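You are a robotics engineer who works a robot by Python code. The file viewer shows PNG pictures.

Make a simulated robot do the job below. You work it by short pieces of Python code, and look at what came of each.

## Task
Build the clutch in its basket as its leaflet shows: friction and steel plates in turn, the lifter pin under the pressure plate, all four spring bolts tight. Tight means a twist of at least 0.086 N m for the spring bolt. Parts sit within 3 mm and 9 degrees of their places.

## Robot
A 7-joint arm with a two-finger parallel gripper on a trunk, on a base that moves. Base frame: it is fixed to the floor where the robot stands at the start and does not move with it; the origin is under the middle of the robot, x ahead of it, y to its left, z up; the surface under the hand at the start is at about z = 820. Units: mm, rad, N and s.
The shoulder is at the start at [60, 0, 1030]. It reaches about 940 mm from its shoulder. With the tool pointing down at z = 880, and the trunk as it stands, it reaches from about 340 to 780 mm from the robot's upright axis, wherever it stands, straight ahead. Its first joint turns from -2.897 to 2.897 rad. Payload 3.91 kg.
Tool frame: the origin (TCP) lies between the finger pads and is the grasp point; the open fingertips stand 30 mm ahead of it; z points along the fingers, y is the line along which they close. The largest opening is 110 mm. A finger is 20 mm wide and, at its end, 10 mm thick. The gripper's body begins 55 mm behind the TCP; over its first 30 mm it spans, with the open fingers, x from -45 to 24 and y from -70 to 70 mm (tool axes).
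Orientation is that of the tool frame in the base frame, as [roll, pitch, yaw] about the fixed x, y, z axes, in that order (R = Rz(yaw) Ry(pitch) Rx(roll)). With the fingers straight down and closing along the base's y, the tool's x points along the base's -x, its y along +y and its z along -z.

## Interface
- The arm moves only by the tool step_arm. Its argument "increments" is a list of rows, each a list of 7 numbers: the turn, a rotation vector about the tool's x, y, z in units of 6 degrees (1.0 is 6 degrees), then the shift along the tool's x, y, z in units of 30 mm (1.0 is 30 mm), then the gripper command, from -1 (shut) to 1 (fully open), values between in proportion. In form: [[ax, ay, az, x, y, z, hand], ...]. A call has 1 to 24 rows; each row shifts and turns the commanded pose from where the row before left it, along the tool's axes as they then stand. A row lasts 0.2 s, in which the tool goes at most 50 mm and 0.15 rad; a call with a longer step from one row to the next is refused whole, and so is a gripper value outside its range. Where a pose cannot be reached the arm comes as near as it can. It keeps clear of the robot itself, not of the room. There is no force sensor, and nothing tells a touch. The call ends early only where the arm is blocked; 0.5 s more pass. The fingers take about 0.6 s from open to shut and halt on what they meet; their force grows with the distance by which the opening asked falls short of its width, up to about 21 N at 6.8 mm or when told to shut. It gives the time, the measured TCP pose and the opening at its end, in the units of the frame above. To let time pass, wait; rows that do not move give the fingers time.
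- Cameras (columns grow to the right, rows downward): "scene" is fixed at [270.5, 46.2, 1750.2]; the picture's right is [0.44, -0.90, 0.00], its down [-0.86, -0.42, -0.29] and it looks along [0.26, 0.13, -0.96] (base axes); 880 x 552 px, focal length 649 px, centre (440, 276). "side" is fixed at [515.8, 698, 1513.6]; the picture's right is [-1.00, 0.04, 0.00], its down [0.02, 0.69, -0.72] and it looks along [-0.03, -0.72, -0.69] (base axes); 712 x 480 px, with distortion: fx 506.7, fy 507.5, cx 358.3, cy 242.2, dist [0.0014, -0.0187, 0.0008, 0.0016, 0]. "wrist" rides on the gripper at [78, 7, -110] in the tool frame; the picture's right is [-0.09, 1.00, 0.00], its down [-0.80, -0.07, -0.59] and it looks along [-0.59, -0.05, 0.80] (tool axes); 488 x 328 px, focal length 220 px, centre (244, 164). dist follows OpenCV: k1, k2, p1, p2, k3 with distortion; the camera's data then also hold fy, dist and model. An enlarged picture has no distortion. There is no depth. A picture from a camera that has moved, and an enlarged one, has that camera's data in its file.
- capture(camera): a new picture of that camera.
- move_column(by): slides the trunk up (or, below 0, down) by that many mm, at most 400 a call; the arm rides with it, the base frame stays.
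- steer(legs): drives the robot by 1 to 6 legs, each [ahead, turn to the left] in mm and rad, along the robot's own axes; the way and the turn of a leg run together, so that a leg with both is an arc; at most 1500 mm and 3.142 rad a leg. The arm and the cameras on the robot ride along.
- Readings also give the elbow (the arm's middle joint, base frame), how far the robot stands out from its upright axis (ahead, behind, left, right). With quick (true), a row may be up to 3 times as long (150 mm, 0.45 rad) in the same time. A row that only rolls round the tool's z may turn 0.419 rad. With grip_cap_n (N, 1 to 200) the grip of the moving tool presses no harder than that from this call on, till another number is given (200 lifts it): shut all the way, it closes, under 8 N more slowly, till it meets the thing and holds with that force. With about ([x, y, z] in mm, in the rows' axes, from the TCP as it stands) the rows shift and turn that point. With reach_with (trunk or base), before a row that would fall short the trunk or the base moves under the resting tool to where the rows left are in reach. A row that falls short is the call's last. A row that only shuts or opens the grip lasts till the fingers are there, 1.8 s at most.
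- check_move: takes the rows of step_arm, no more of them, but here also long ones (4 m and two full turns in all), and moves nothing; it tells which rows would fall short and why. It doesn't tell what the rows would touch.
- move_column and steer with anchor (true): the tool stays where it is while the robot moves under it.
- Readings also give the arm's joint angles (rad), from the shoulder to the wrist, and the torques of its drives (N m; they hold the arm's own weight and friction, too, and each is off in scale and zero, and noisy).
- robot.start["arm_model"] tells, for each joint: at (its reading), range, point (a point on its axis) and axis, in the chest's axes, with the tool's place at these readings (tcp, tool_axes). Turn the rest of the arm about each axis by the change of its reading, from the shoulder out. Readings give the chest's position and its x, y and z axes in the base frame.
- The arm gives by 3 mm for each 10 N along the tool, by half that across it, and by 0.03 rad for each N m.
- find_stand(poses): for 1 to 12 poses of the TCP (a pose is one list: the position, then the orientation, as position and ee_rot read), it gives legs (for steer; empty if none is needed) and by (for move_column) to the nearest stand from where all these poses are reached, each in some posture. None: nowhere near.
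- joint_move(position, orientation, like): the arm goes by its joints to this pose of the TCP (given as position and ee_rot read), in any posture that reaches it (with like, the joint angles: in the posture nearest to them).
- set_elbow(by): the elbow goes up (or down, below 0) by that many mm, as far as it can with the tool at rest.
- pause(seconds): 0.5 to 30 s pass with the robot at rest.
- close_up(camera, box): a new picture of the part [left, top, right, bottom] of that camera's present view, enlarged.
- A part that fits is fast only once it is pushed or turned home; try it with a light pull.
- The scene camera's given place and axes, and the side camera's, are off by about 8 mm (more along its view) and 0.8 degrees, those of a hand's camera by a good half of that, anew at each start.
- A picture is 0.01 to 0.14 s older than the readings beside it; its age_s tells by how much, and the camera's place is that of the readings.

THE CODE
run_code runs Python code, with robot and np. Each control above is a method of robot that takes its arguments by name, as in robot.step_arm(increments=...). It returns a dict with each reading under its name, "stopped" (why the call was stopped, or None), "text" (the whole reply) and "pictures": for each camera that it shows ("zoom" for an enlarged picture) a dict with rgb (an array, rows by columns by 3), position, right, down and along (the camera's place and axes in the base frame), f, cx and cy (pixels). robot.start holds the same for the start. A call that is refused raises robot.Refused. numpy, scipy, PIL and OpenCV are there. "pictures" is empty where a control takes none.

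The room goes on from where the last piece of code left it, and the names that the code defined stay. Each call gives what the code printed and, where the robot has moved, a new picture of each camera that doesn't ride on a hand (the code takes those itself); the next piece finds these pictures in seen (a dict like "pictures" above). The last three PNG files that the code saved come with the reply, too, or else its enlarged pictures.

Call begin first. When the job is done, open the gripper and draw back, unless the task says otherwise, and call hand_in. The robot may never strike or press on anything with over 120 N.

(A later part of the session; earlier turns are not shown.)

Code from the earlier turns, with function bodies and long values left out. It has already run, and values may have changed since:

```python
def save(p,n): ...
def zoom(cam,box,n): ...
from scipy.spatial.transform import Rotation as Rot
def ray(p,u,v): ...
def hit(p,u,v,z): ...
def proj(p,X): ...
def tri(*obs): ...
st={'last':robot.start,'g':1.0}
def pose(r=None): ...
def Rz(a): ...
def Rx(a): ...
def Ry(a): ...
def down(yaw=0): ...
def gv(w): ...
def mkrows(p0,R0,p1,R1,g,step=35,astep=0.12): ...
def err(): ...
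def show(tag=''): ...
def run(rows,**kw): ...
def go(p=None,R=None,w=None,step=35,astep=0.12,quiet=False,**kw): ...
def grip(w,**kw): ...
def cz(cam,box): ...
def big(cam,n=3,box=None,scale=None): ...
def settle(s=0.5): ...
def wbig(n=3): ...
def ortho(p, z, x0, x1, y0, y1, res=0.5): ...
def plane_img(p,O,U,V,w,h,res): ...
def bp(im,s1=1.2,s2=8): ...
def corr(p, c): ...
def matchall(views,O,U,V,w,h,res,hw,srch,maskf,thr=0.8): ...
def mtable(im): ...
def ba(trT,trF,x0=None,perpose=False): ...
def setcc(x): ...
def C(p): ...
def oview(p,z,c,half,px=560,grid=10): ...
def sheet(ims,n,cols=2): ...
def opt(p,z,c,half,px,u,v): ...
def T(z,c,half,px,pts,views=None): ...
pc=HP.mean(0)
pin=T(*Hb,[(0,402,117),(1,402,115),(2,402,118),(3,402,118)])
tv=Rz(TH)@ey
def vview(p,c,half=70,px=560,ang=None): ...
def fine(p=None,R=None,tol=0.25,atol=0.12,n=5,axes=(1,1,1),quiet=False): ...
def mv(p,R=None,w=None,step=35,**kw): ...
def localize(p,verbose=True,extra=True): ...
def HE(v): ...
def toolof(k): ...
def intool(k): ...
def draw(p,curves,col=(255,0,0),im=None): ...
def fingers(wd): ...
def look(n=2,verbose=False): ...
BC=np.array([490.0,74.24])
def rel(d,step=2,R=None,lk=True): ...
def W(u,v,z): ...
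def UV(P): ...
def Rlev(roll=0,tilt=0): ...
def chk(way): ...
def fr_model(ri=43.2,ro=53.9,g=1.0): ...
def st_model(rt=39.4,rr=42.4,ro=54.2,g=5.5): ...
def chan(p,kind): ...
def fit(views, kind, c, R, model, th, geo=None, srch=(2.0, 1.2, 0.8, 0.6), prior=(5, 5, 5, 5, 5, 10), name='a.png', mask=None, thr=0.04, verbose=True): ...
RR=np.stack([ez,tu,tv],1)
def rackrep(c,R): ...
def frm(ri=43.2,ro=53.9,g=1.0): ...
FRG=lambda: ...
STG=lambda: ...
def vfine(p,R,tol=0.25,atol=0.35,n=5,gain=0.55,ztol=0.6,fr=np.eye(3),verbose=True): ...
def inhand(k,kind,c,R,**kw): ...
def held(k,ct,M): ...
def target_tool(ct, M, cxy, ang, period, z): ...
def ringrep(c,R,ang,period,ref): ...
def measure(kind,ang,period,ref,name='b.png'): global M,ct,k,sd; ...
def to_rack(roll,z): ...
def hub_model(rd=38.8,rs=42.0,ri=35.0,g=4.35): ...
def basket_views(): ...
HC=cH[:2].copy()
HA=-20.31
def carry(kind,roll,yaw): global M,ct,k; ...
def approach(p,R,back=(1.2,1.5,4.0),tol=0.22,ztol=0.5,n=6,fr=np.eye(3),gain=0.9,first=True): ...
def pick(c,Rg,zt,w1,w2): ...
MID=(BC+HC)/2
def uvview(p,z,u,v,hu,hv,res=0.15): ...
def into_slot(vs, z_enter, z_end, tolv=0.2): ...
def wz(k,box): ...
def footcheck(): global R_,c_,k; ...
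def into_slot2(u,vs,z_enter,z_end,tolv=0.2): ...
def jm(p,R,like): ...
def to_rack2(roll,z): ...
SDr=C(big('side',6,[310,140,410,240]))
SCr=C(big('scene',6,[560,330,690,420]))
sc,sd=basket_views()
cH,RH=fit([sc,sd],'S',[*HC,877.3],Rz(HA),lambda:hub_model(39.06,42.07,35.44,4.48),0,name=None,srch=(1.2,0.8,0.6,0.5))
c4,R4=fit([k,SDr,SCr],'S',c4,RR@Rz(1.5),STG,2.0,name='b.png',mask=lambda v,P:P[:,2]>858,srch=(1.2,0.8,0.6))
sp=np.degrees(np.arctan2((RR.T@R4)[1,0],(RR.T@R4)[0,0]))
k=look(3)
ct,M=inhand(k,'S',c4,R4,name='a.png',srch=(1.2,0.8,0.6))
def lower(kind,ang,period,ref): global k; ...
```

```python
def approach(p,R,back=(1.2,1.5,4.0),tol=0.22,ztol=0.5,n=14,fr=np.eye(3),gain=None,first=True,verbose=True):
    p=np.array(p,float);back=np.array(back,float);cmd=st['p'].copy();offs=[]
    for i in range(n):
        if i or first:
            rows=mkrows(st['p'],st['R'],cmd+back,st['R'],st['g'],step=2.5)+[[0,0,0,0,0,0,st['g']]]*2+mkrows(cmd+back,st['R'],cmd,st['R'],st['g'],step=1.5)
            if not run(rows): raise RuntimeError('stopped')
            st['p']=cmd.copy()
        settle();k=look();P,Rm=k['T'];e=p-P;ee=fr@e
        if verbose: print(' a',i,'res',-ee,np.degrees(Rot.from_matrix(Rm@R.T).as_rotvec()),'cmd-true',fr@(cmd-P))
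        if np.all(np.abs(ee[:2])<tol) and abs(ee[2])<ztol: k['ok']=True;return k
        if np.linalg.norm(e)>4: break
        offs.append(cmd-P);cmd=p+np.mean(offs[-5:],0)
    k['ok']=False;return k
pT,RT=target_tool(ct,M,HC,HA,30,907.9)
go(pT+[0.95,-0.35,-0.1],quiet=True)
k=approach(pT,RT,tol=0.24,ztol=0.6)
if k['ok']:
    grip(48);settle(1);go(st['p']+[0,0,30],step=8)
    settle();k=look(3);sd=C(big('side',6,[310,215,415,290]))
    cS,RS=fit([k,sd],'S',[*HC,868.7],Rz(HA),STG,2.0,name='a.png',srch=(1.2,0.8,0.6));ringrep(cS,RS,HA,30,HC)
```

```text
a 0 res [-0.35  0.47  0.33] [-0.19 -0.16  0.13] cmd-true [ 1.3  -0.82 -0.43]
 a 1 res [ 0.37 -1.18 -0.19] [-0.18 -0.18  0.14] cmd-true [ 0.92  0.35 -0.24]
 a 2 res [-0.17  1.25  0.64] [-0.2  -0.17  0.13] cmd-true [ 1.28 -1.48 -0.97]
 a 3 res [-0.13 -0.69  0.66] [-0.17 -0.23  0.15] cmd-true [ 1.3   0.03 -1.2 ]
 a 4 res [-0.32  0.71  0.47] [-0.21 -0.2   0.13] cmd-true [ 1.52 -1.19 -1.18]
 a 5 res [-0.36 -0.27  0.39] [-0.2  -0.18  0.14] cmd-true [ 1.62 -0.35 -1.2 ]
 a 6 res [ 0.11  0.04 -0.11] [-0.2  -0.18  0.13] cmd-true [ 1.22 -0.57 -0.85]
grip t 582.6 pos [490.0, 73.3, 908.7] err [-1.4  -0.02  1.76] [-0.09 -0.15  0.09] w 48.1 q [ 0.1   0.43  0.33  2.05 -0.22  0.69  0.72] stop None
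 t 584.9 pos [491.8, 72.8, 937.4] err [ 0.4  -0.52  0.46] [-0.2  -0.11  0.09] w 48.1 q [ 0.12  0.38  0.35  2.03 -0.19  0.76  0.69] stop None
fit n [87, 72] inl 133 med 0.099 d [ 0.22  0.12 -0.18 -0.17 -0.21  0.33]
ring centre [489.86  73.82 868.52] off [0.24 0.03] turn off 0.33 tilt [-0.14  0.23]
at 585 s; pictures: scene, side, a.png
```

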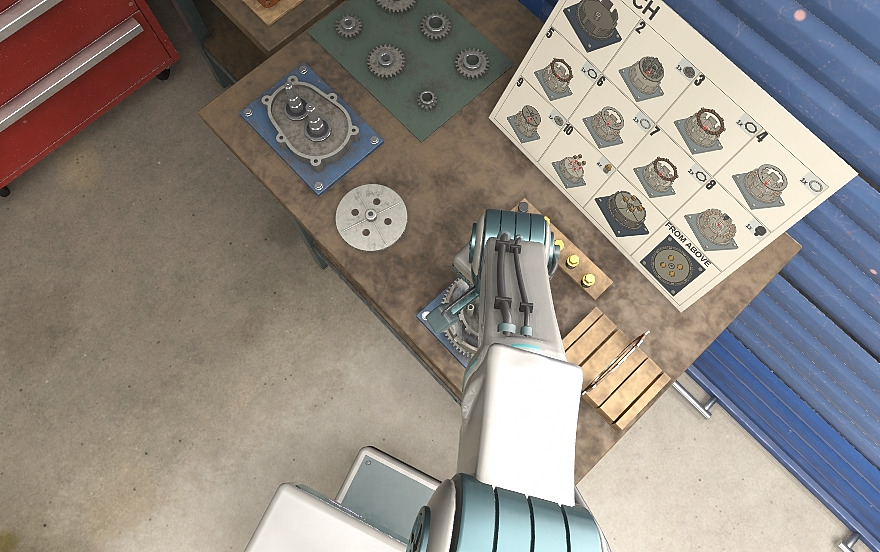

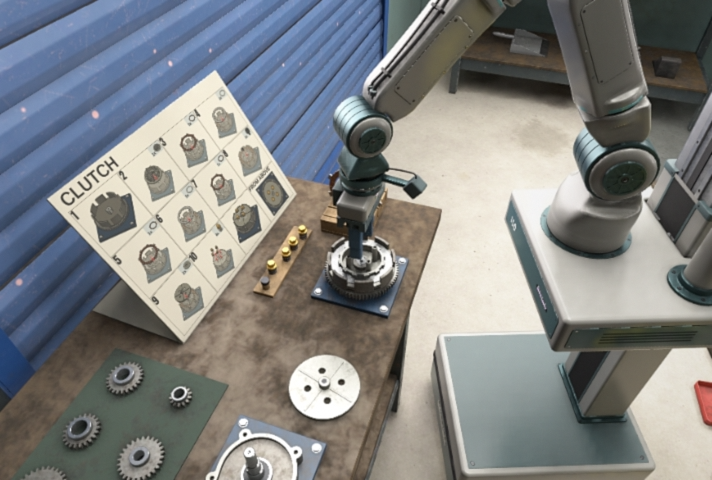

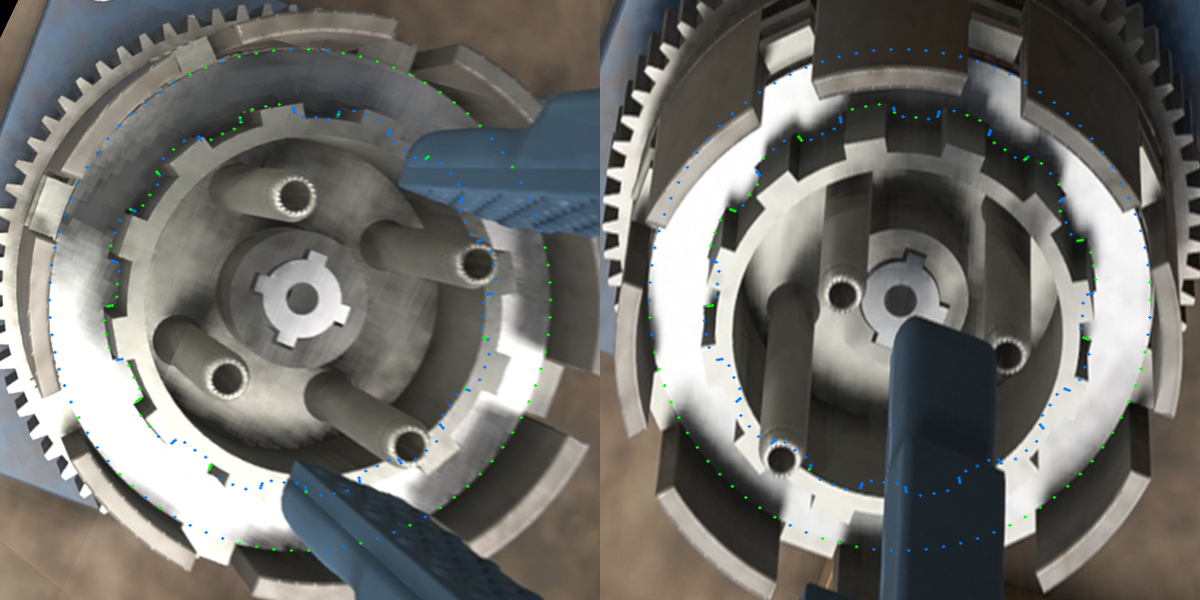

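```python
go([*BC,1000],step=30,quiet=True)
go(W(30,-100,1060),down(-60),quiet=True)
to_rack2(11,886.7)
go(W(69.7,-230,886.7),step=12)
settle();k=look(3,True);SDr=C(big('side',6,[310,140,410,240]))
c3,R3=fit([k,SDr],'F',W(69.8,-168.2,886.6),RR@Rz(22.5),FRG,3.0,name='a.png',mask=lambda v,P:P[:,2]>858);rackrep(c3,R3);print(np.degrees(RR.T@R3[:,2]))
```

```text
jm t 589.9 pos [452.1, -220.1, 1079.9] err [-0.03  1.11 -0.1 ] [ 0.13 -0.15 -0.23] w 48.1 q [ 0.24  0.21 -0.32  1.79  0.07  1.15  1.35] stop None
 t 594.9 pos [457.6, -210.4, 884.6] err [ 0.37  2.04 -2.1 ] [ 0.05 -0.03 -0.14] w 46.1 q [0.95 1.03 0.08 1.71 1.03 1.72 0.57] stop None
 t 596.3 pos [474.9, -164.8, 885.6] err [ 0.16  0.8  -1.1 ] [ 0.1   0.07 -0.09] w 46.1 q [0.9  1.01 0.12 1.79 1.09 1.64 0.54] stop None
localize n 62 rms 0.099 shift [-1.45  0.02  0.41] rot [-0.03  0.05  0.02]
fit n [174, 193] inl 298 med 0.11 d [0.31 0.47 0.05 0.08 0.37 0.1 ]
centre uvz [  70.35 -168.15  886.7 ] normal [0.01 0.   1.  ] spin 22.604449732418903
[ 0.37  0.06 57.29]
at 597 s; pictures: scene, side, a.png
```

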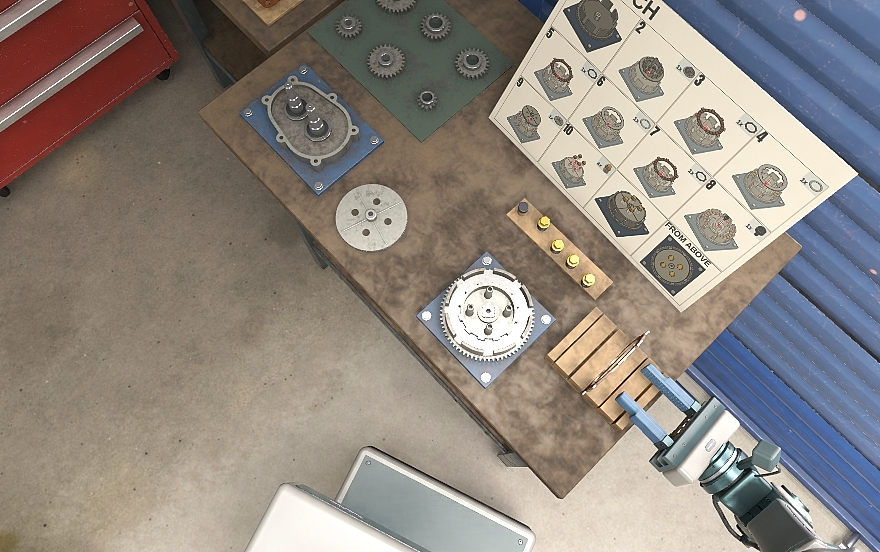

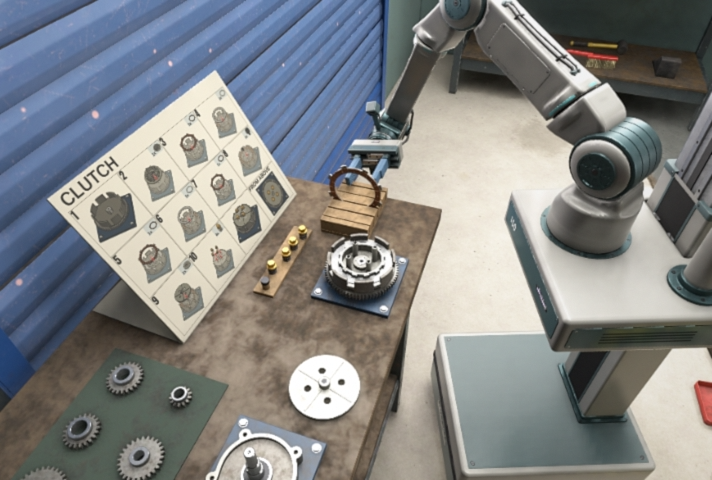

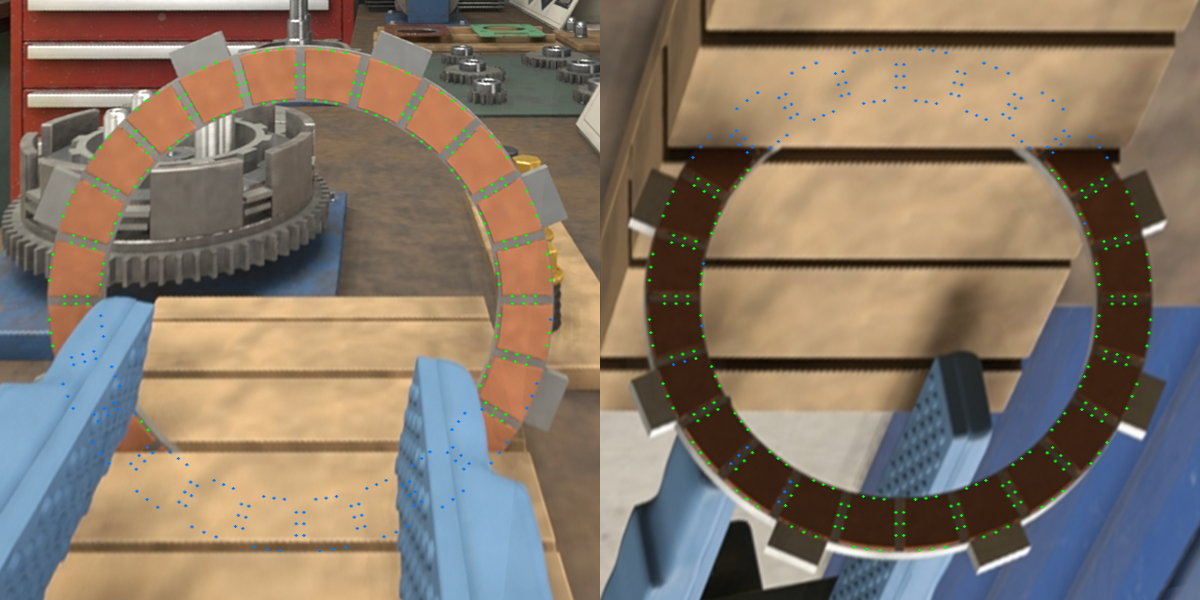

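```python
pick(c3-0.25*tv,Rlev(11),26.3,59,72)
k=look(3);ct,M=inhand(k,'F',c3,R3,name=None)
carry('F',11,-9.2)
measure('F',-20.55,45,MID,name=None)
lower('F',-20.55,45,MID)
```

```text
a 0 res [ 0.65 -0.34 -0.16] [-0.02 -0.01 -0.08] cmd-true [0.29 0.69 0.16]
 a 1 res [-0.66  0.54 -1.51] [-0.02  0.02 -0.1 ] cmd-true [0.95 0.15 1.67]
 a 2 res [-0.52  0.52  0.34] [-0.02 -0.02 -0.09] cmd-true [ 1.13 -0.1   0.57]
 a 3 res [-0.09  0.19  0.27] [-0.05 -0.03 -0.11] cmd-true [0.88 0.05 0.52]
grip t 608.0 pos [488.9, -133.6, 887.1] err [ 0.37 -0.78 -0.4 ] [ 0.04  0.09 -0.02] w 59.2 q [0.85 0.99 0.15 1.84 1.14 1.59 0.53] stop None
grip t 613.2 pos [488.9, -133.7, 887.1] err [ 0.37 -0.88 -0.4 ] [ 0.05  0.03 -0.2 ] w 66.4 q [0.86 0.99 0.15 1.84 1.14 1.59 0.53] stop None
fit n [159] inl 155 med 0.032 d [ 0.01  0.97 -0.23  0.09  0.02  0.06]
in tool: centre [ 0.19 -0.09 25.84] normal(deg) [0.28 0.02] spin 11.656278033894882
fit n [187] inl 184 med 0.035 d [ 0.   -0.    0.07  0.15  0.19  0.03]
in tool: centre [ 0.2  -0.09 25.91] normal(deg) [ 0.49 -0.09] spin 11.683584065483844
fit n [225] inl 221 med 0.072 d [-0.17  0.03 -0.02 -0.03 -0.47  0.06]
in tool: centre [ 0.02 -0.1  25.9 ] normal(deg) [ 0.03 -0.16] spin 11.744792788988132
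 t 627.9 pos [488.4, 74.4, 938.3] err [-1.6   0.16 -1.7 ] [-0.17 -0.15  0.06] w 66.4 q [ 0.23  0.39  0.48  2.03 -0.26  0.77  0.57] stop None
fit n [225, 217] inl 368 med 0.106 d [-0.23  0.1   0.32  0.27  0.02  0.03]
in tool: centre [-0.22 -0.05 26.21] normal(deg) [ 0.1  -0.41] spin 11.776518715964414
ring centre [489.12  74.05 912.71] off [-0.69  0.03] turn off -0.47 tilt [-0.03  0.61]
tool [488.81  74.23 938.92]
 v 0 res [-0.44 -1.31 -0.46] [-0.23 -0.23  0.07] cmd-true [1.44 0.11 0.46]
 v 1 res [-0.4  -1.3  -0.39] [-0.22 -0.23  0.07] cmd-true [1.64 0.82 0.64]
 v 2 res [ 0.55 -0.66 -0.54] [-0.27 -0.25  0.06] cmd-true [0.91 0.9  1.01]
 v 3 res [0.34 0.15 0.26] [ 0.17 -0.    0.05] cmd-true [0.81 0.45 0.51]
 a 0 res [-1.11  0.87  0.47] [0.24 0.06 0.07] cmd-true [ 2.27 -0.27  0.44]
 a 1 res [0.77 0.2  1.13] [ 0.22 -0.01  0.05] cmd-true [ 1.5  -0.48 -0.7 ]
 a 2 res [ 1.27 -0.69 -0.48] [0.2  0.02 0.02] cmd-true [0.61 0.32 0.35]
 a 3 res [ 0.41 -0.48  0.01] [ 0.2  -0.02  0.06] cmd-true [1.05 0.34 0.02]
 a 4 res [ 0.05 -0.65 -0.  ] [0.23 0.   0.07] cmd-true [1.31 0.63 0.03]
 a 5 res [ 0.58 -0.32  0.1 ] [ 0.22 -0.01  0.06] cmd-true [ 0.77  0.43 -0.08]
 a 6 res [ 0.02 -0.5   0.24] [ 0.23 -0.    0.07] cmd-true [ 1.03  0.75 -0.31]
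 a 7 res [-0.28 -0.45  0.26] [ 0.24 -0.01  0.07] cmd-true [ 1.24  0.94 -0.26]
 a 8 res [-0.63 -0.55  0.72] [0.25 0.   0.07] cmd-true [ 1.71  1.17 -0.84]
 a 9 res [ 0.59 -0.81  0.25] [ 0.21 -0.03  0.06] cmd-true [ 0.63  1.59 -0.54]
fit n [223, 214] inl 358 med 0.098 d [-0.01  0.03  0.04  0.05 -0.06  0.02]
in tool: centre [-0.24 -0.02 26.25] normal(deg) [ 0.05 -0.47] spin 11.79729473620078
ring centre [490.44  73.29 881.89] off [ 0.63 -0.72] turn off 0.04 tilt [0.15 0.22]
tool [490.22  73.25 908.14]
at 656 s; pictures: scene, side, b.png
```

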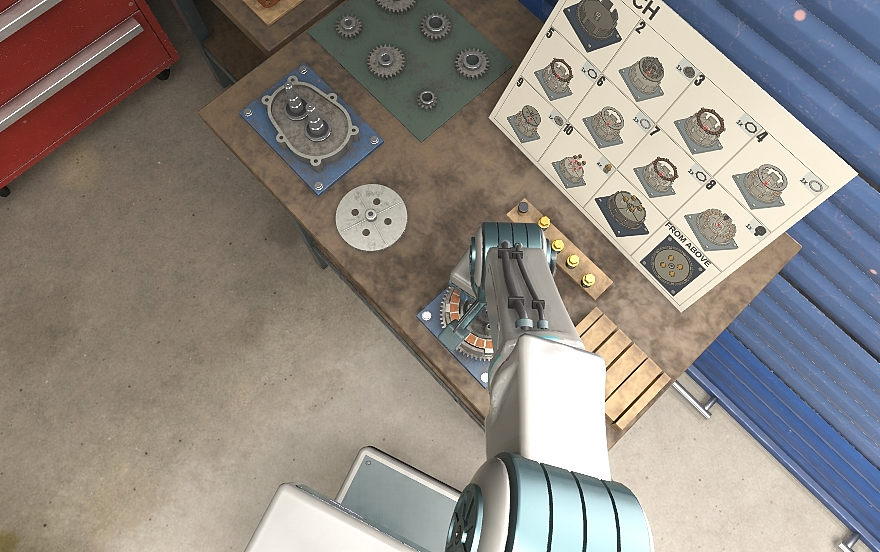

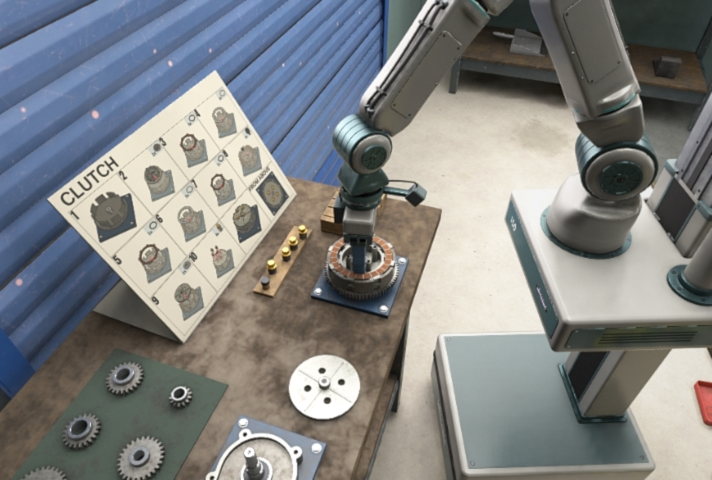

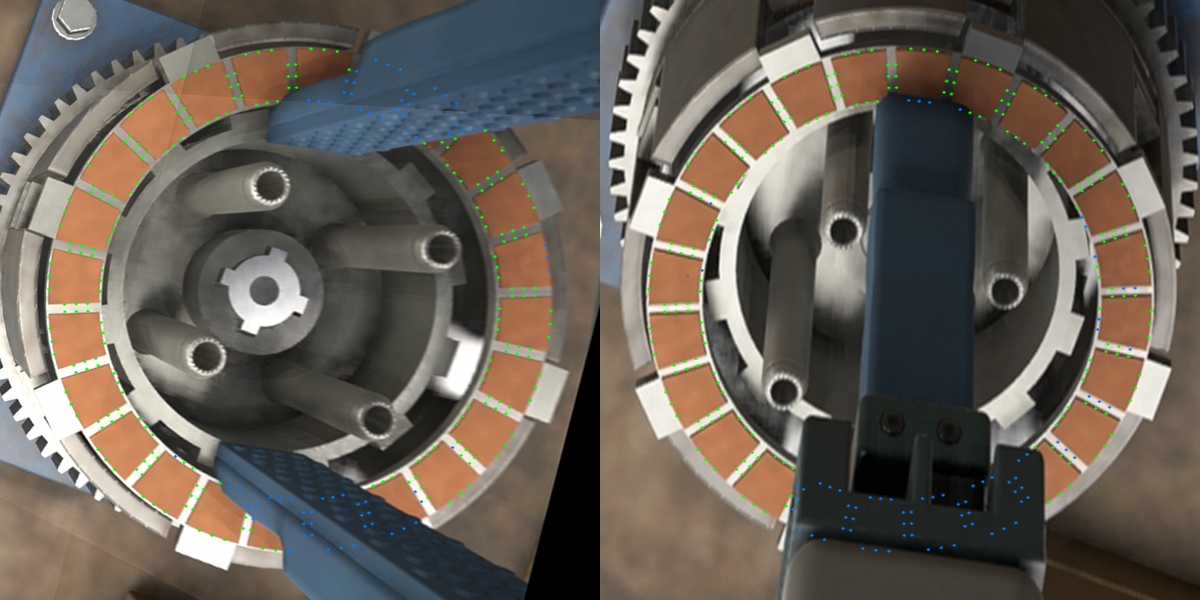

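```python
pT,RT=target_tool(ct,M,MID,-20.55,45,907.9)
go(pT+[1.1,1.6,-0.5],quiet=True)
k=approach(pT,RT,tol=0.33,ztol=0.6)
if k['ok']:
    grip(56);settle(1);go(st['p']+[0,0,30],step=8)
    settle();k=look(3);sd=C(big('side',6,[310,215,415,290]))
    cF,RF=fit([k,sd],'F',[*MID,871],Rz(-20.55),FRG,3.0,name='a.png',srch=(2,1.2,0.8,0.6));ringrep(cF,RF,-20.55,45,MID)
```

```text
a 0 res [ 0.4  -0.18  0.01] [ 0.21 -0.02  0.04] cmd-true [ 0.7   1.78 -0.51]
 a 1 res [-0.42  0.74  0.2 ] [0.24 0.07 0.08] cmd-true [ 1.12  1.03 -0.7 ]
 a 2 res [0.31 0.03 0.69] [0.26 0.02 0.05] cmd-true [ 0.61  1.38 -1.29]
 a 3 res [-0.09  0.25  0.23] [0.24 0.03 0.04] cmd-true [ 0.89  1.14 -1.06]
grip t 666.4 pos [488.7, 74.2, 907.5] err [-1.68 -1.27  0.43] [-0.03  0.07  0.09] w 56.0 q [ 0.22  0.45  0.46  2.05 -0.3   0.7   0.59] stop None
 t 668.7 pos [490.3, 73.1, 938.1] err [-0.08 -2.37  1.03] [-0.04  0.01  0.09] w 56.0 q [ 0.24  0.4   0.49  2.03 -0.26  0.78  0.55] stop None
fit n [205, 192] inl 293 med 0.113 d [ 0.22 -0.06 -0.52 -0.08 -0.23 -0.15]
ring centre [489.99  73.88 870.48] off [ 0.19 -0.13] turn off -0.15 tilt [-0.19  0.16]
at 669 s; pictures: scene, side, a.png
```

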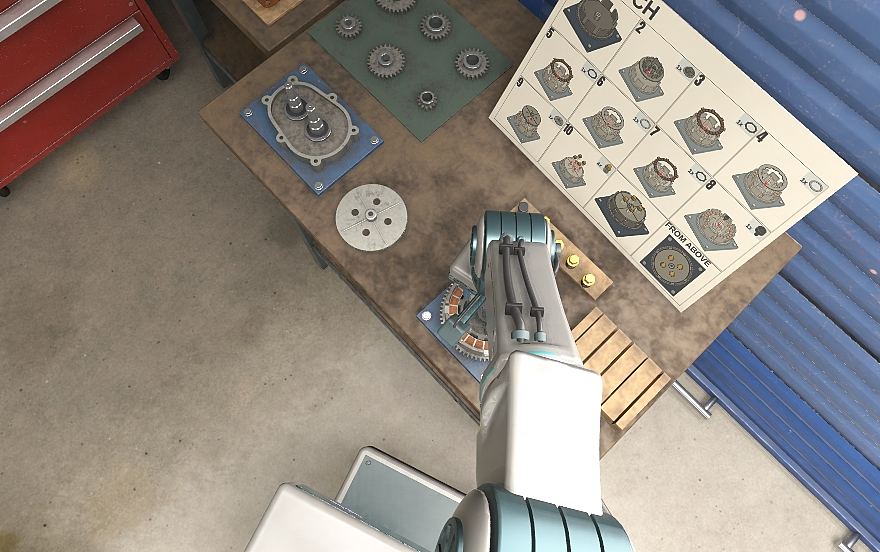

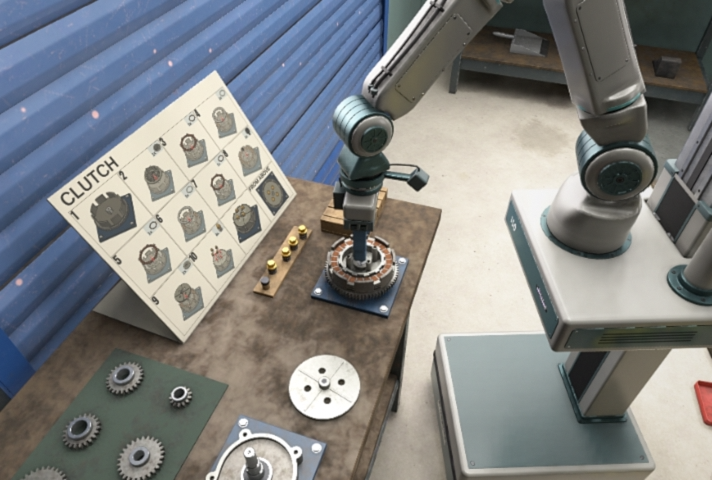

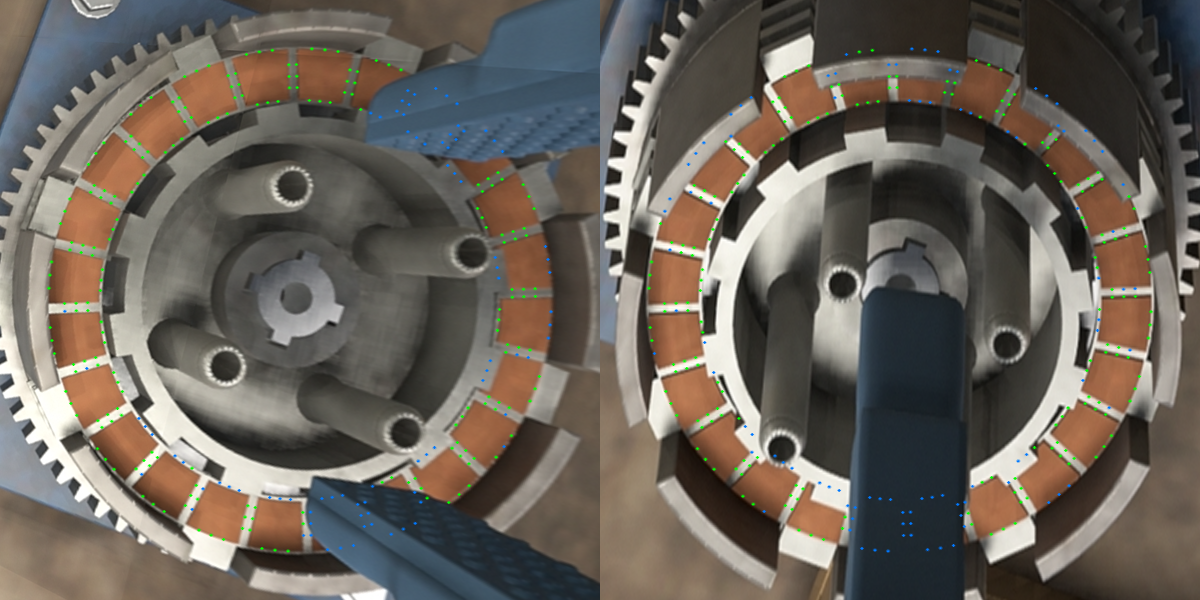

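```python
PIN=pin[0]
go([*BC,965],step=20,w=27,quiet=True)
Rp=down(-20.5)
go([PIN[0],PIN[1],940],Rp,quiet=True)
go([PIN[0],PIN[1],893],Rp,step=15)
settle();k=look(3,True);print(k['T'][0])
sdp=C(dict(cz('side',[225,235,344,315]),cam='side'))
d=np.array([1,0,0.])
sheet([vview(sdp,[PIN[0],PIN[1]+7.5,842],20,480,ang=0),oview(k,849.4,PIN,15,480,5)],'a.png')
save(sdp,'b.png')
```

```text
t 673.0 pos [660.7, 92.9, 893.4] err [-2.19 -1.96  0.4 ] [-0.09 -0.15 -0.16] w 27.2 q [ 0.08  0.83  0.39  1.38 -0.35  1.    0.74] stop None
localize n 94 rms 0.078 shift [ 0.31 -0.15  0.28] rot [-0.04 -0.01  0.09]
[661.16  92.47 893.9 ]
at 674 s; pictures: scene, side, a.png, b.png
```

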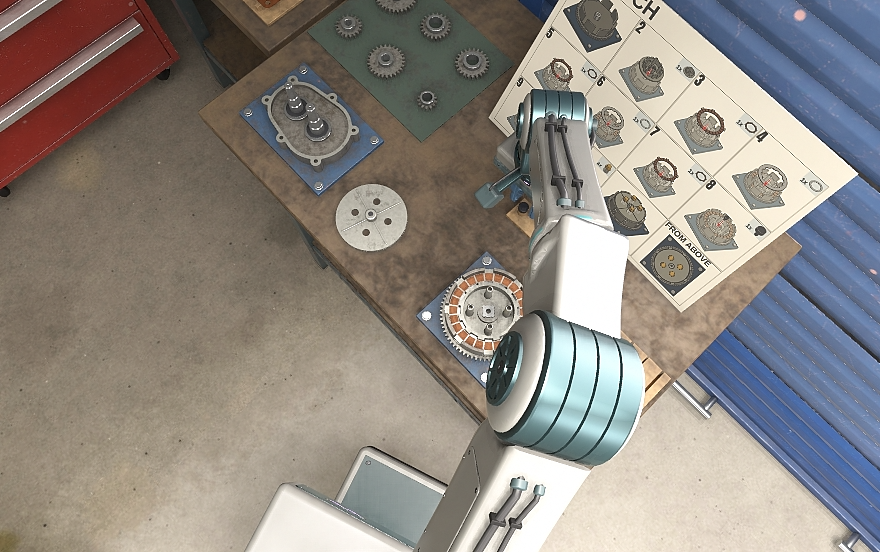

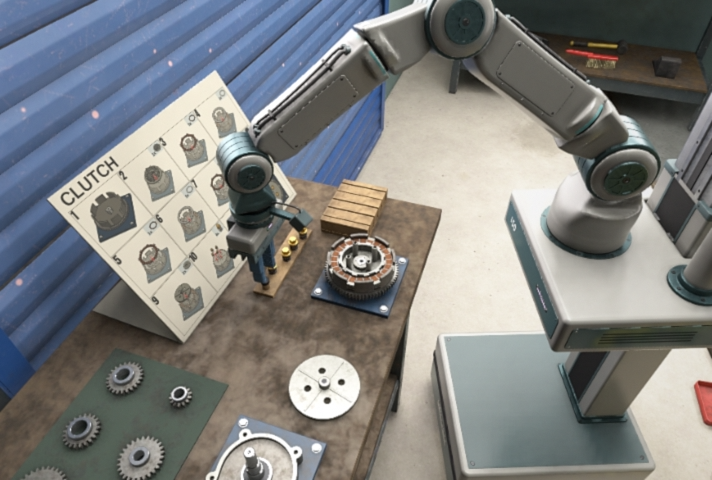

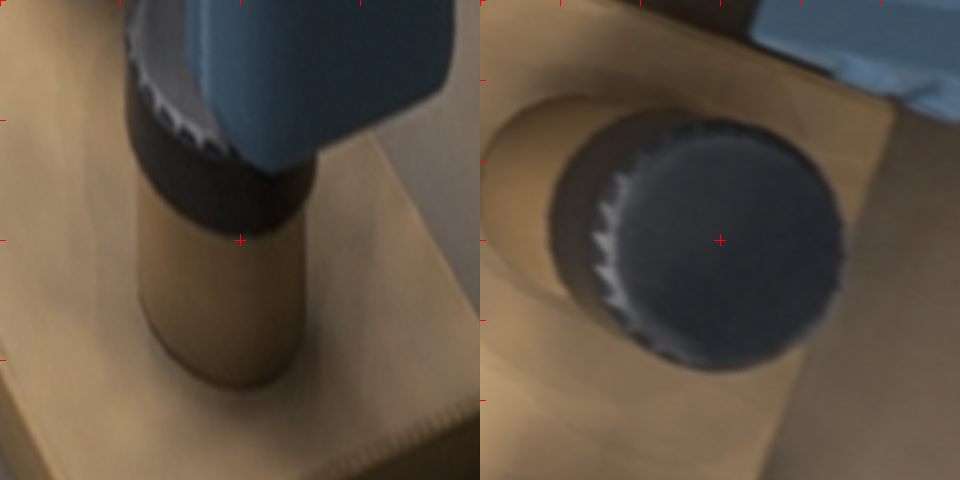

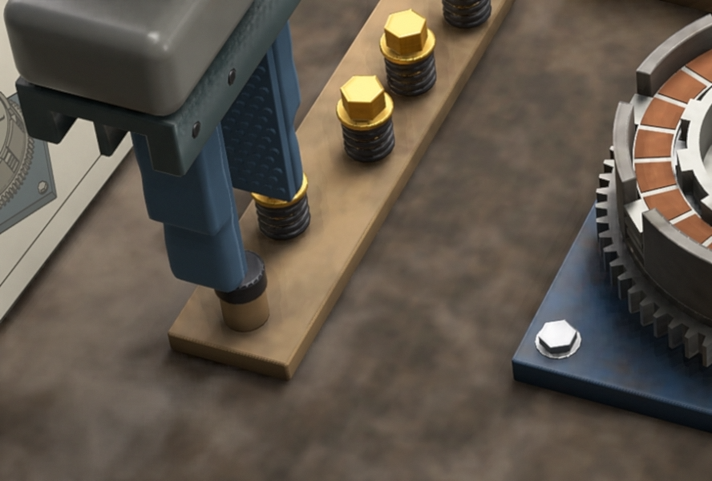

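```python
PIN=np.array([662.8,94.7,849.4])
def goto_true(p,R,step=8,**kw):
    settle();P=look()['T'][0]
    go(st['p']+np.array(p)-P,R,step=step,quiet=True)
    return approach(p,R,**kw)
k=goto_true([PIN[0],PIN[1],873.2],Rp,back=(0.8,0.8,4),tol=0.45,ztol=0.5)
assert k['ok']
grip(0);settle();k=look(3);P0,Rt0=k['T'];print(P0)
o1=oview(k,849.4,PIN,15,480,5)
go(st['p']+[0,0,18],step=4,quiet=True)
go(st['p']+[0,0,30],step=10,quiet=True);settle();k=look(3);P,Rt=k['T'];print(P)
sdp=C(dict(cz('side',[215,215,334,295]),cam='side'));save(sdp,'b.png')
top=P+Rt@Rt0.T@(PIN-P0)
sheet([o1,oview(k,top[2],top,15,480,5),vview(sdp,top+[0,0,-10],20,480,ang=0)],'a.png',3)
```

```text
a 0 res [ 1.19  0.97 -0.63] [-0.14 -0.16 -0.12] cmd-true [ 0.59  1.4  -0.37]
 a 1 res [-0.8  -0.6   0.25] [-0.15 -0.15 -0.13] cmd-true [ 1.39  2.   -0.62]
 a 2 res [ 0.38  0.04 -0.28] [-0.18 -0.21 -0.13] cmd-true [ 0.61  1.66 -0.21]
grip t 682.4 pos [662.7, 94.5, 872.1] err [-1.09 -1.9  -0.61] [-0.09 -0.15 -0.16] w 14.5 q [ 0.07  0.87  0.37  1.38 -0.35  0.96  0.75] stop None
[663.26  94.84 872.76]
[662.81  94.68 921.59]
at 686 s; pictures: scene, side, b.png, a.png
```

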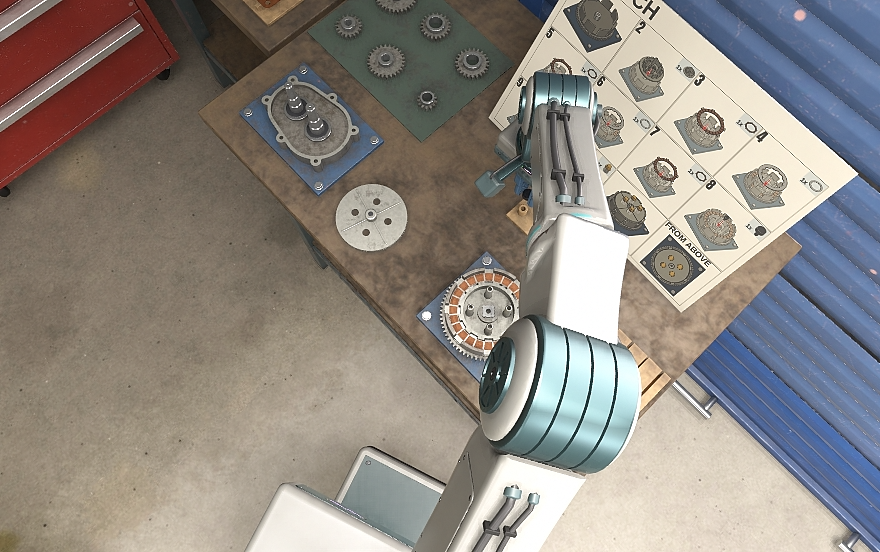

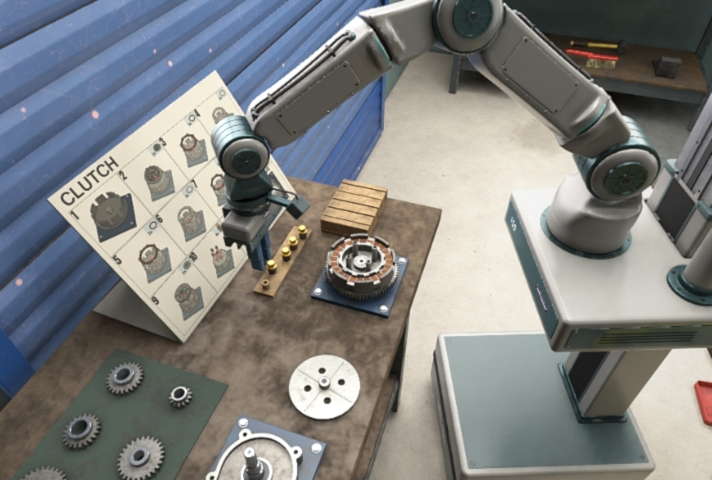

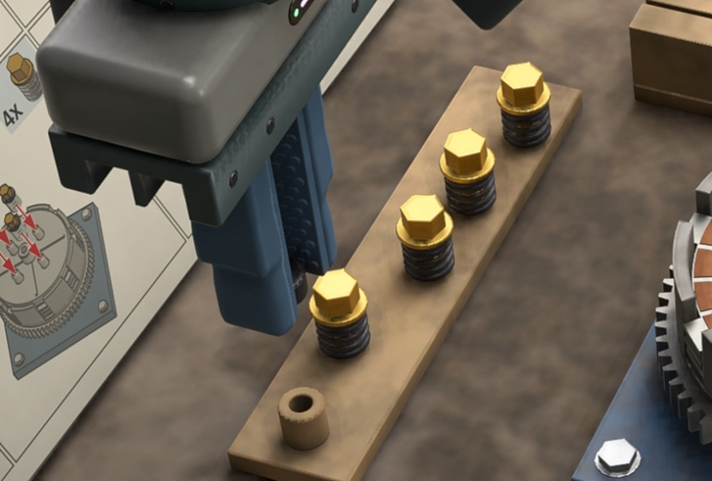

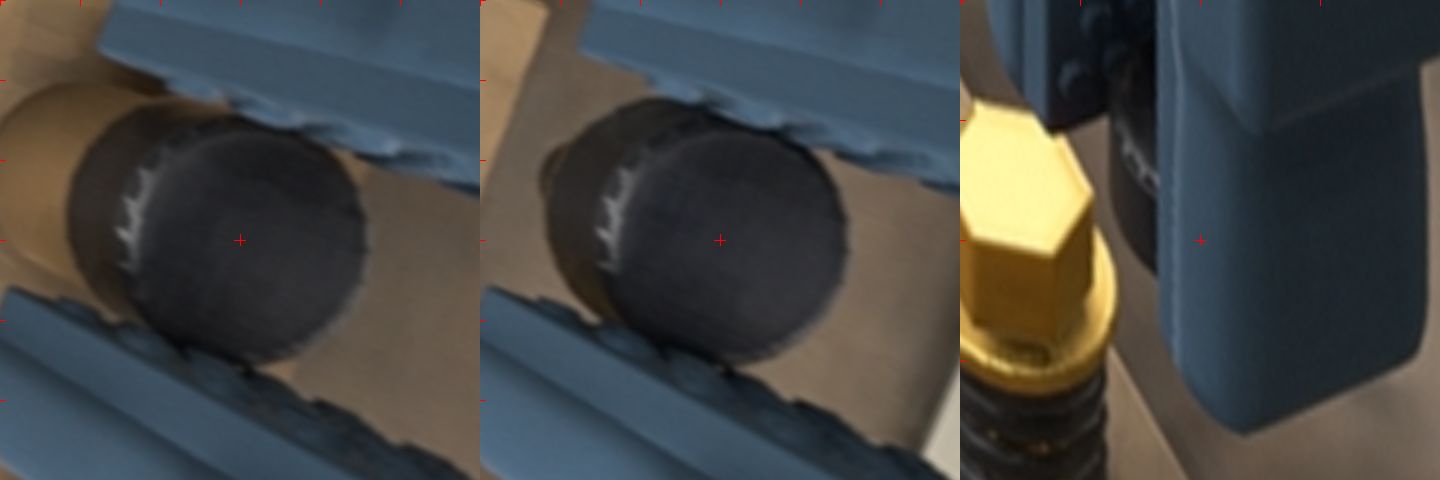

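```python
offP=np.array([-0.4,-0.14])
go(st['p']+[0,0,28],quiet=True)
go([*(BC-offP+[0.8,1.2]),950],step=25,quiet=True)
go([*(BC-offP+[0.8,1.2]),920],step=10,quiet=True)
k=goto_true([*(BC-offP),913.5],Rp,back=(0.8,0.8,4),tol=0.2,ztol=0.7,step=3)
assert k['ok']
def feed(k,z_end,steps,lim=1.5):
    e0=(st['p']-k['T'][0])[2]
    for d in steps:
        go(st['p']+[0,0,-d],step=1.0,quiet=True);settle();k=look();e=(st['p']-k['T'][0])[2]
        print(k['T'][0],'z lag',round(e-e0,2),st['last']['joint torques'],st['last']['grip_width'])
        if e-e0<-lim or k['T'][0][2]<z_end: break
    return k
k=feed(k,899.5,[2.5,2,2,3,2,1.5,1,1])
k=look(3);sheet([oview(k,877.2,BC,25,500,5)],'a.png',1)
```

```text
a 0 res [ 1.04 -0.74  0.74] [-0.22 -0.21 -0.17] cmd-true [ 0.99  1.34 -1.92]
 a 1 res [-0.42  0.95 -1.16] [-0.21 -0.17 -0.17] cmd-true [ 1.41  0.39 -0.76]
 a 2 res [0.03 0.39 0.59] [-0.24 -0.2  -0.17] cmd-true [ 1.17  0.48 -1.93]
 a 3 res [0.28 0.64 0.47] [-0.23 -0.18 -0.17] cmd-true [ 0.91  0.1  -2.01]
 a 4 res [-0.36  0.43  0.2 ] [-0.23 -0.18 -0.17] cmd-true [ 1.48  0.15 -1.85]
 a 5 res [-0.04  0.68 -0.05] [-0.22 -0.18 -0.17] cmd-true [ 1.23 -0.18 -1.65]
 a 6 res [ 0.25 -0.03 -0.55] [-0.21 -0.18 -0.17] cmd-true [ 0.99  0.22 -1.09]
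 a 7 res [-0.81  0.62 -0.09] [-0.21 -0.17 -0.17] cmd-true [ 1.97 -0.47 -1.61]
 a 8 res [0.4  0.37 0.52] [-0.21 -0.17 -0.17] cmd-true [ 0.91 -0.41 -2.16]
 a 9 res [-1.15  0.85  1.71] [-0.22 -0.17 -0.18] cmd-true [ 2.47 -0.98 -3.38]
 a 10 res [-0.43  0.24  0.17] [-0.22 -0.17 -0.18] cmd-true [ 1.95 -0.6  -2.14]
 a 11 res [-0.21  0.56  0.27] [-0.21 -0.16 -0.18] cmd-true [ 1.87 -1.01 -2.34]
 a 12 res [ 0.01  0.71 -0.32] [-0.2  -0.17 -0.17] cmd-true [ 1.82 -1.4  -2.01]
 a 13 res [0.34 0.06 0.31] [-0.21 -0.19 -0.17] cmd-true [ 1.46 -0.94 -2.72]
Traceback (most recent call last):
  File "code67", line 7, in <module>
    assert k['ok']
           ~^^^^^^
AssertionError
at 722 s; pictures: scene, side, 1426_zoom.png, 1429_zoom.png, 1430_zoom.png
```

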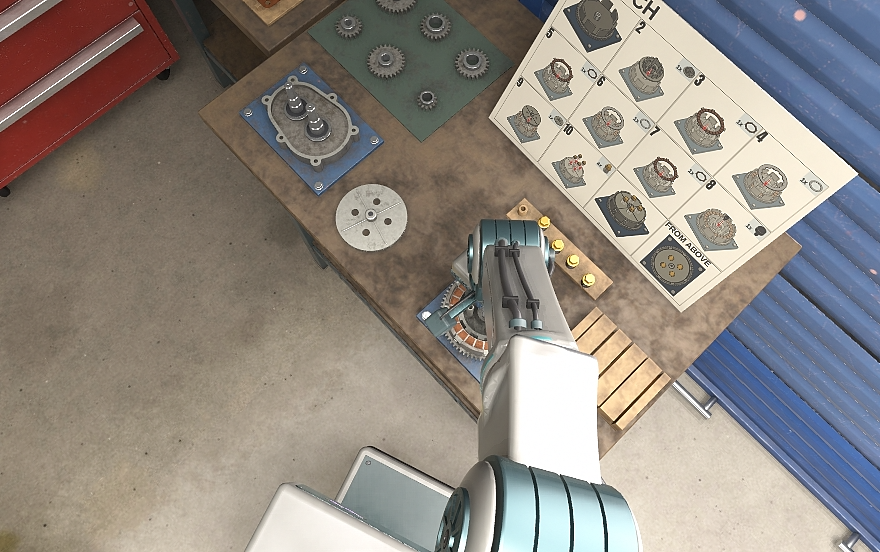

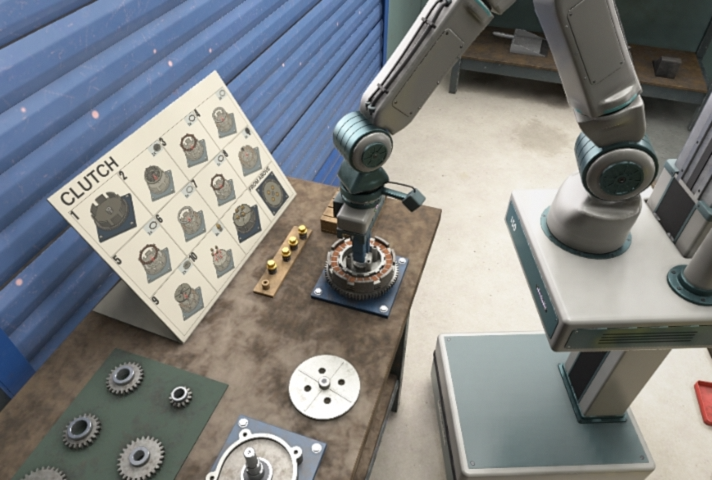

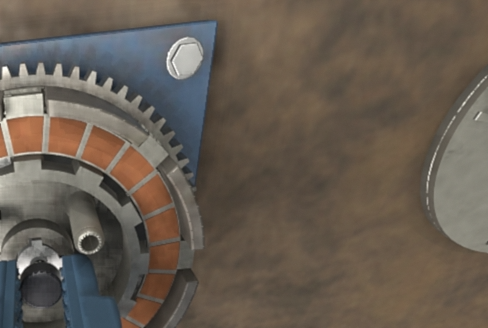

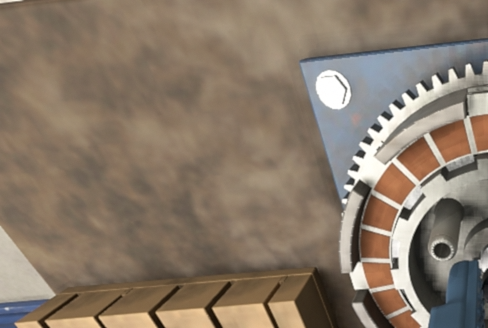

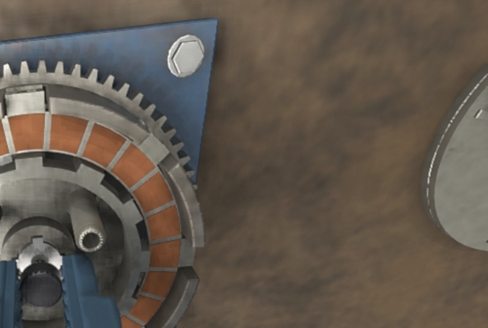

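```python
def feed(k,z_end,steps,lim=1.5,xy=None,step=1.5):
    e0=(st['p']-k['T'][0])[2]
    for d in steps:
        dxy=np.zeros(2) if xy is None else np.clip(0.6*(np.array(xy)-k['T'][0][:2]),-0.5,0.5)
        go(st['p']+[*dxy,-d],step=step,quiet=True);settle();k=look();e=(st['p']-k['T'][0])[2]
        print(k['T'][0],'z lag',round(e-e0,2),st['last']['joint torques'],st['last']['grip_width'])
        if e-e0<-lim or k['T'][0][2]<z_end: break
    k['lag']=e-e0
    return k
k=feed(k,899.5,[1.5,1.5,2,2,3,2,1.5,1,1],xy=BC-offP)
k=look(3);sheet([oview(k,k['T'][0][2]-23.36,BC,25,500,5)],'a.png',1)
```

```text
[490.79  74.5  912.66] z lag -0.35 [-0.25, -16.02, 2.66, -6.11, 0.01, 0.03, -0.07] 14.5
[489.84  74.17 910.23] z lag 0.58 [-0.23, -15.88, 2.39, -6.16, 0.05, 0.08, -0.07] 14.5
[489.87  74.26 909.13] z lag -0.31 [-0.07, -15.98, 2.66, -5.93, 0.06, 0.02, -0.06] 14.5
[489.93  74.44 906.67] z lag 0.14 [-0.15, -16.14, 2.62, -6.0, 0.04, 0.03, -0.08] 14.5
[490.63  74.81 903.59] z lag 0.22 [-0.09, -16.57, 3.27, -6.25, 0.08, -0.07, -0.09] 14.5
[490.34  73.99 901.26] z lag 0.55 [-0.25, -16.2, 2.77, -5.89, 0.06, 0.0, -0.08] 14.5
[490.37  73.98 900.73] z lag -0.41 [-0.1, -15.48, 2.65, -5.46, 0.09, 0.06, -0.08] 14.5
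[490.34  74.01 900.73] z lag -1.42 [-0.2, -13.8, 2.34, -4.64, 0.06, -0.11, -0.06] 14.5
[490.55  74.42 900.71] z lag -2.39 [-0.95, -13.18, 2.91, -4.67, 0.26, -0.48, -0.06] 14.5
at 732 s; pictures: scene, side, a.png
```

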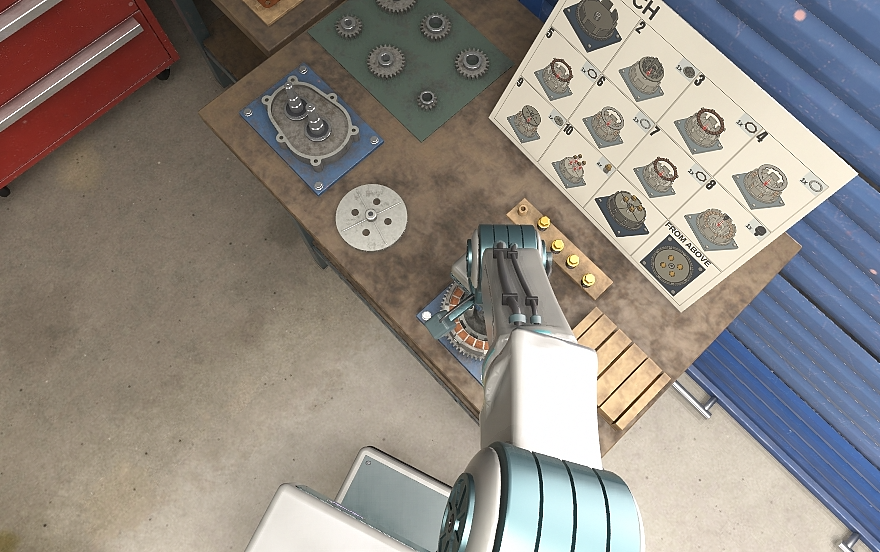

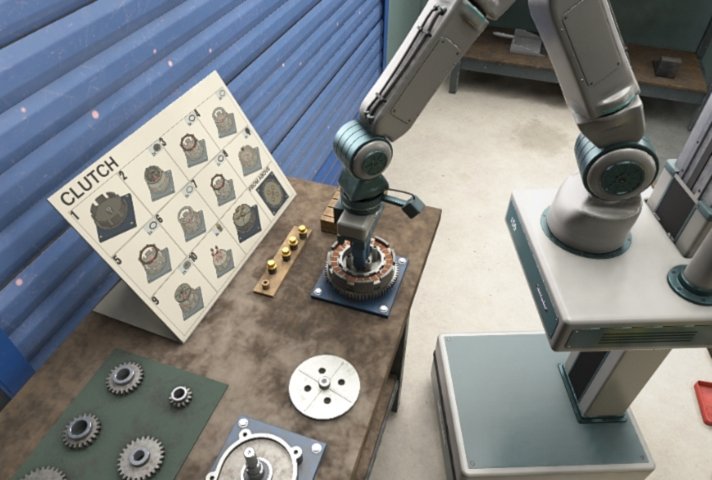

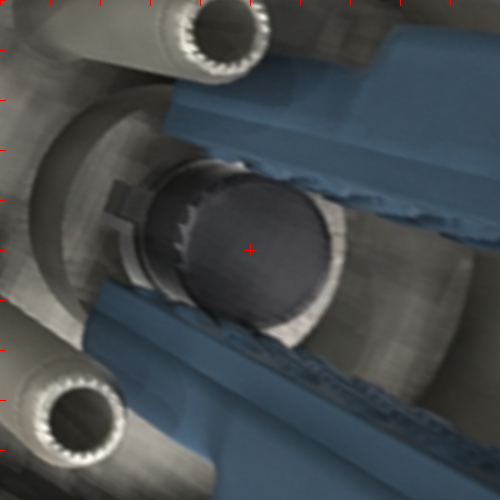

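```python
rel([0,0,2.0],1,lk=False)
grip(24);settle(1);go(st['p']+[0,0,32],step=6,quiet=True)
go(st['p']+[0,0,25],quiet=True)
Rk=down(-35.25)
go([pc[0],pc[1],950],Rk,w=30,quiet=True)
go([pc[0],pc[1],885],Rk,step=15,quiet=True)
sc,sd=basket_views()
sheet([oview(v,877.2,BC,30,500,5) for v in (sc,sd)],'a.png')
cH,RH=fit([sc,sd],'S',[*HC,877.3],Rz(HA),lambda:hub_model(39.06,42.07,35.44,4.48),0,name=None,srch=(1.2,0.8,0.6,0.5));ringrep(cH,RH,-20.55,30,BC)
k=goto_true([554.62,295.35,861.5],Rk,back=(0.8,0.8,4),tol=0.5,ztol=0.5)
assert k['ok']
grip(0);settle();k0=look(3);P0,Rt0=k0['T'];print(P0)
go(st['p']+[0,0,20],step=5,quiet=True);settle();k=look(3);print(k['T'][0])
sheet([oview(k0,828.84,pc,60,600),oview(k,828.84+k['T'][0][2]-P0[2],pc,60,600)],'b.png')
save(C(dict(cz('side',[265,330,384,410]),cam='side')),'c.png')
```

```text
grip t 733.1 pos [490.1, 75.0, 899.4] err [-2.55  1.01  1.81] [-0.3   0.11 -0.28] w 23.8 q [ 0.18  0.47  0.43  2.05 -0.31  0.68  0.81] stop None
fit n [64, 57] inl 114 med 0.052 d [-0.01  0.   -0.22  0.13  0.25  0.05]
ring centre [489.61  73.79 877.08] off [-0.39 -0.45] turn off 0.3 tilt [ 0.19 -0.21]
 a 0 res [-0.19  0.6  -0.26] [ 0.12  0.02 -0.03] cmd-true [ 1.68 -0.94 -1.41]
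 a 1 res [-0.09 -0.14  0.85] [0.18 0.01 0.  ] cmd-true [ 1.76 -0.8  -2.27]
 a 2 res [-1.06 -0.14  0.26] [ 0.21 -0.   -0.06] cmd-true [ 2.78 -0.73 -2.1 ]
 a 3 res [-0.16  0.77 -0.05] [ 0.15  0.03 -0.06] cmd-true [ 2.24 -1.59 -1.88]
 a 4 res [ 0.26 -0.82  0.22] [0.18 0.1  0.  ] cmd-true [ 1.86 -0.2  -2.14]
 a 5 res [-1.16  0.4   0.33] [ 0.1  -0.08 -0.06] cmd-true [ 3.22 -1.25 -2.29]
 a 6 res [-0.07  0.12  0.59] [ 0.05  0.05 -0.03] cmd-true [ 2.45 -1.04 -2.72]
 a 7 res [-0.75  0.14  0.14] [ 0.1   0.05 -0.07] cmd-true [ 3.26 -1.11 -2.37]
 a 8 res [-0.55  0.77  0.17] [ 0.03  0.1  -0.1 ] cmd-true [ 3.16 -1.81 -2.45]
 a 9 res [-0.32 -0.84 -0.17] [ 0.15  0.14 -0.04] cmd-true [ 3.11 -0.24 -2.23]
 a 10 res [ 0.16 -0.04  1.05] [0.2  0.02 0.02] cmd-true [ 2.88 -1.05 -3.46]
 a 11 res [-0.32 -0.12 -0.02] [ 0.07  0.05 -0.05] cmd-true [ 3.29 -0.93 -2.62]
grip t 768.9 pos [553.6, 294.7, 861.6] err [-3.99  0.4   2.75] [ 0.11 -0.01 -0.08] w 17.3 q [-0.3   0.8   0.35  1.54 -0.33  0.86  1.39] stop None
[554.23 295.2  861.28]
[554.23 295.55 881.38]
at 771 s; pictures: scene, side, a.png, b.png, c.png
```

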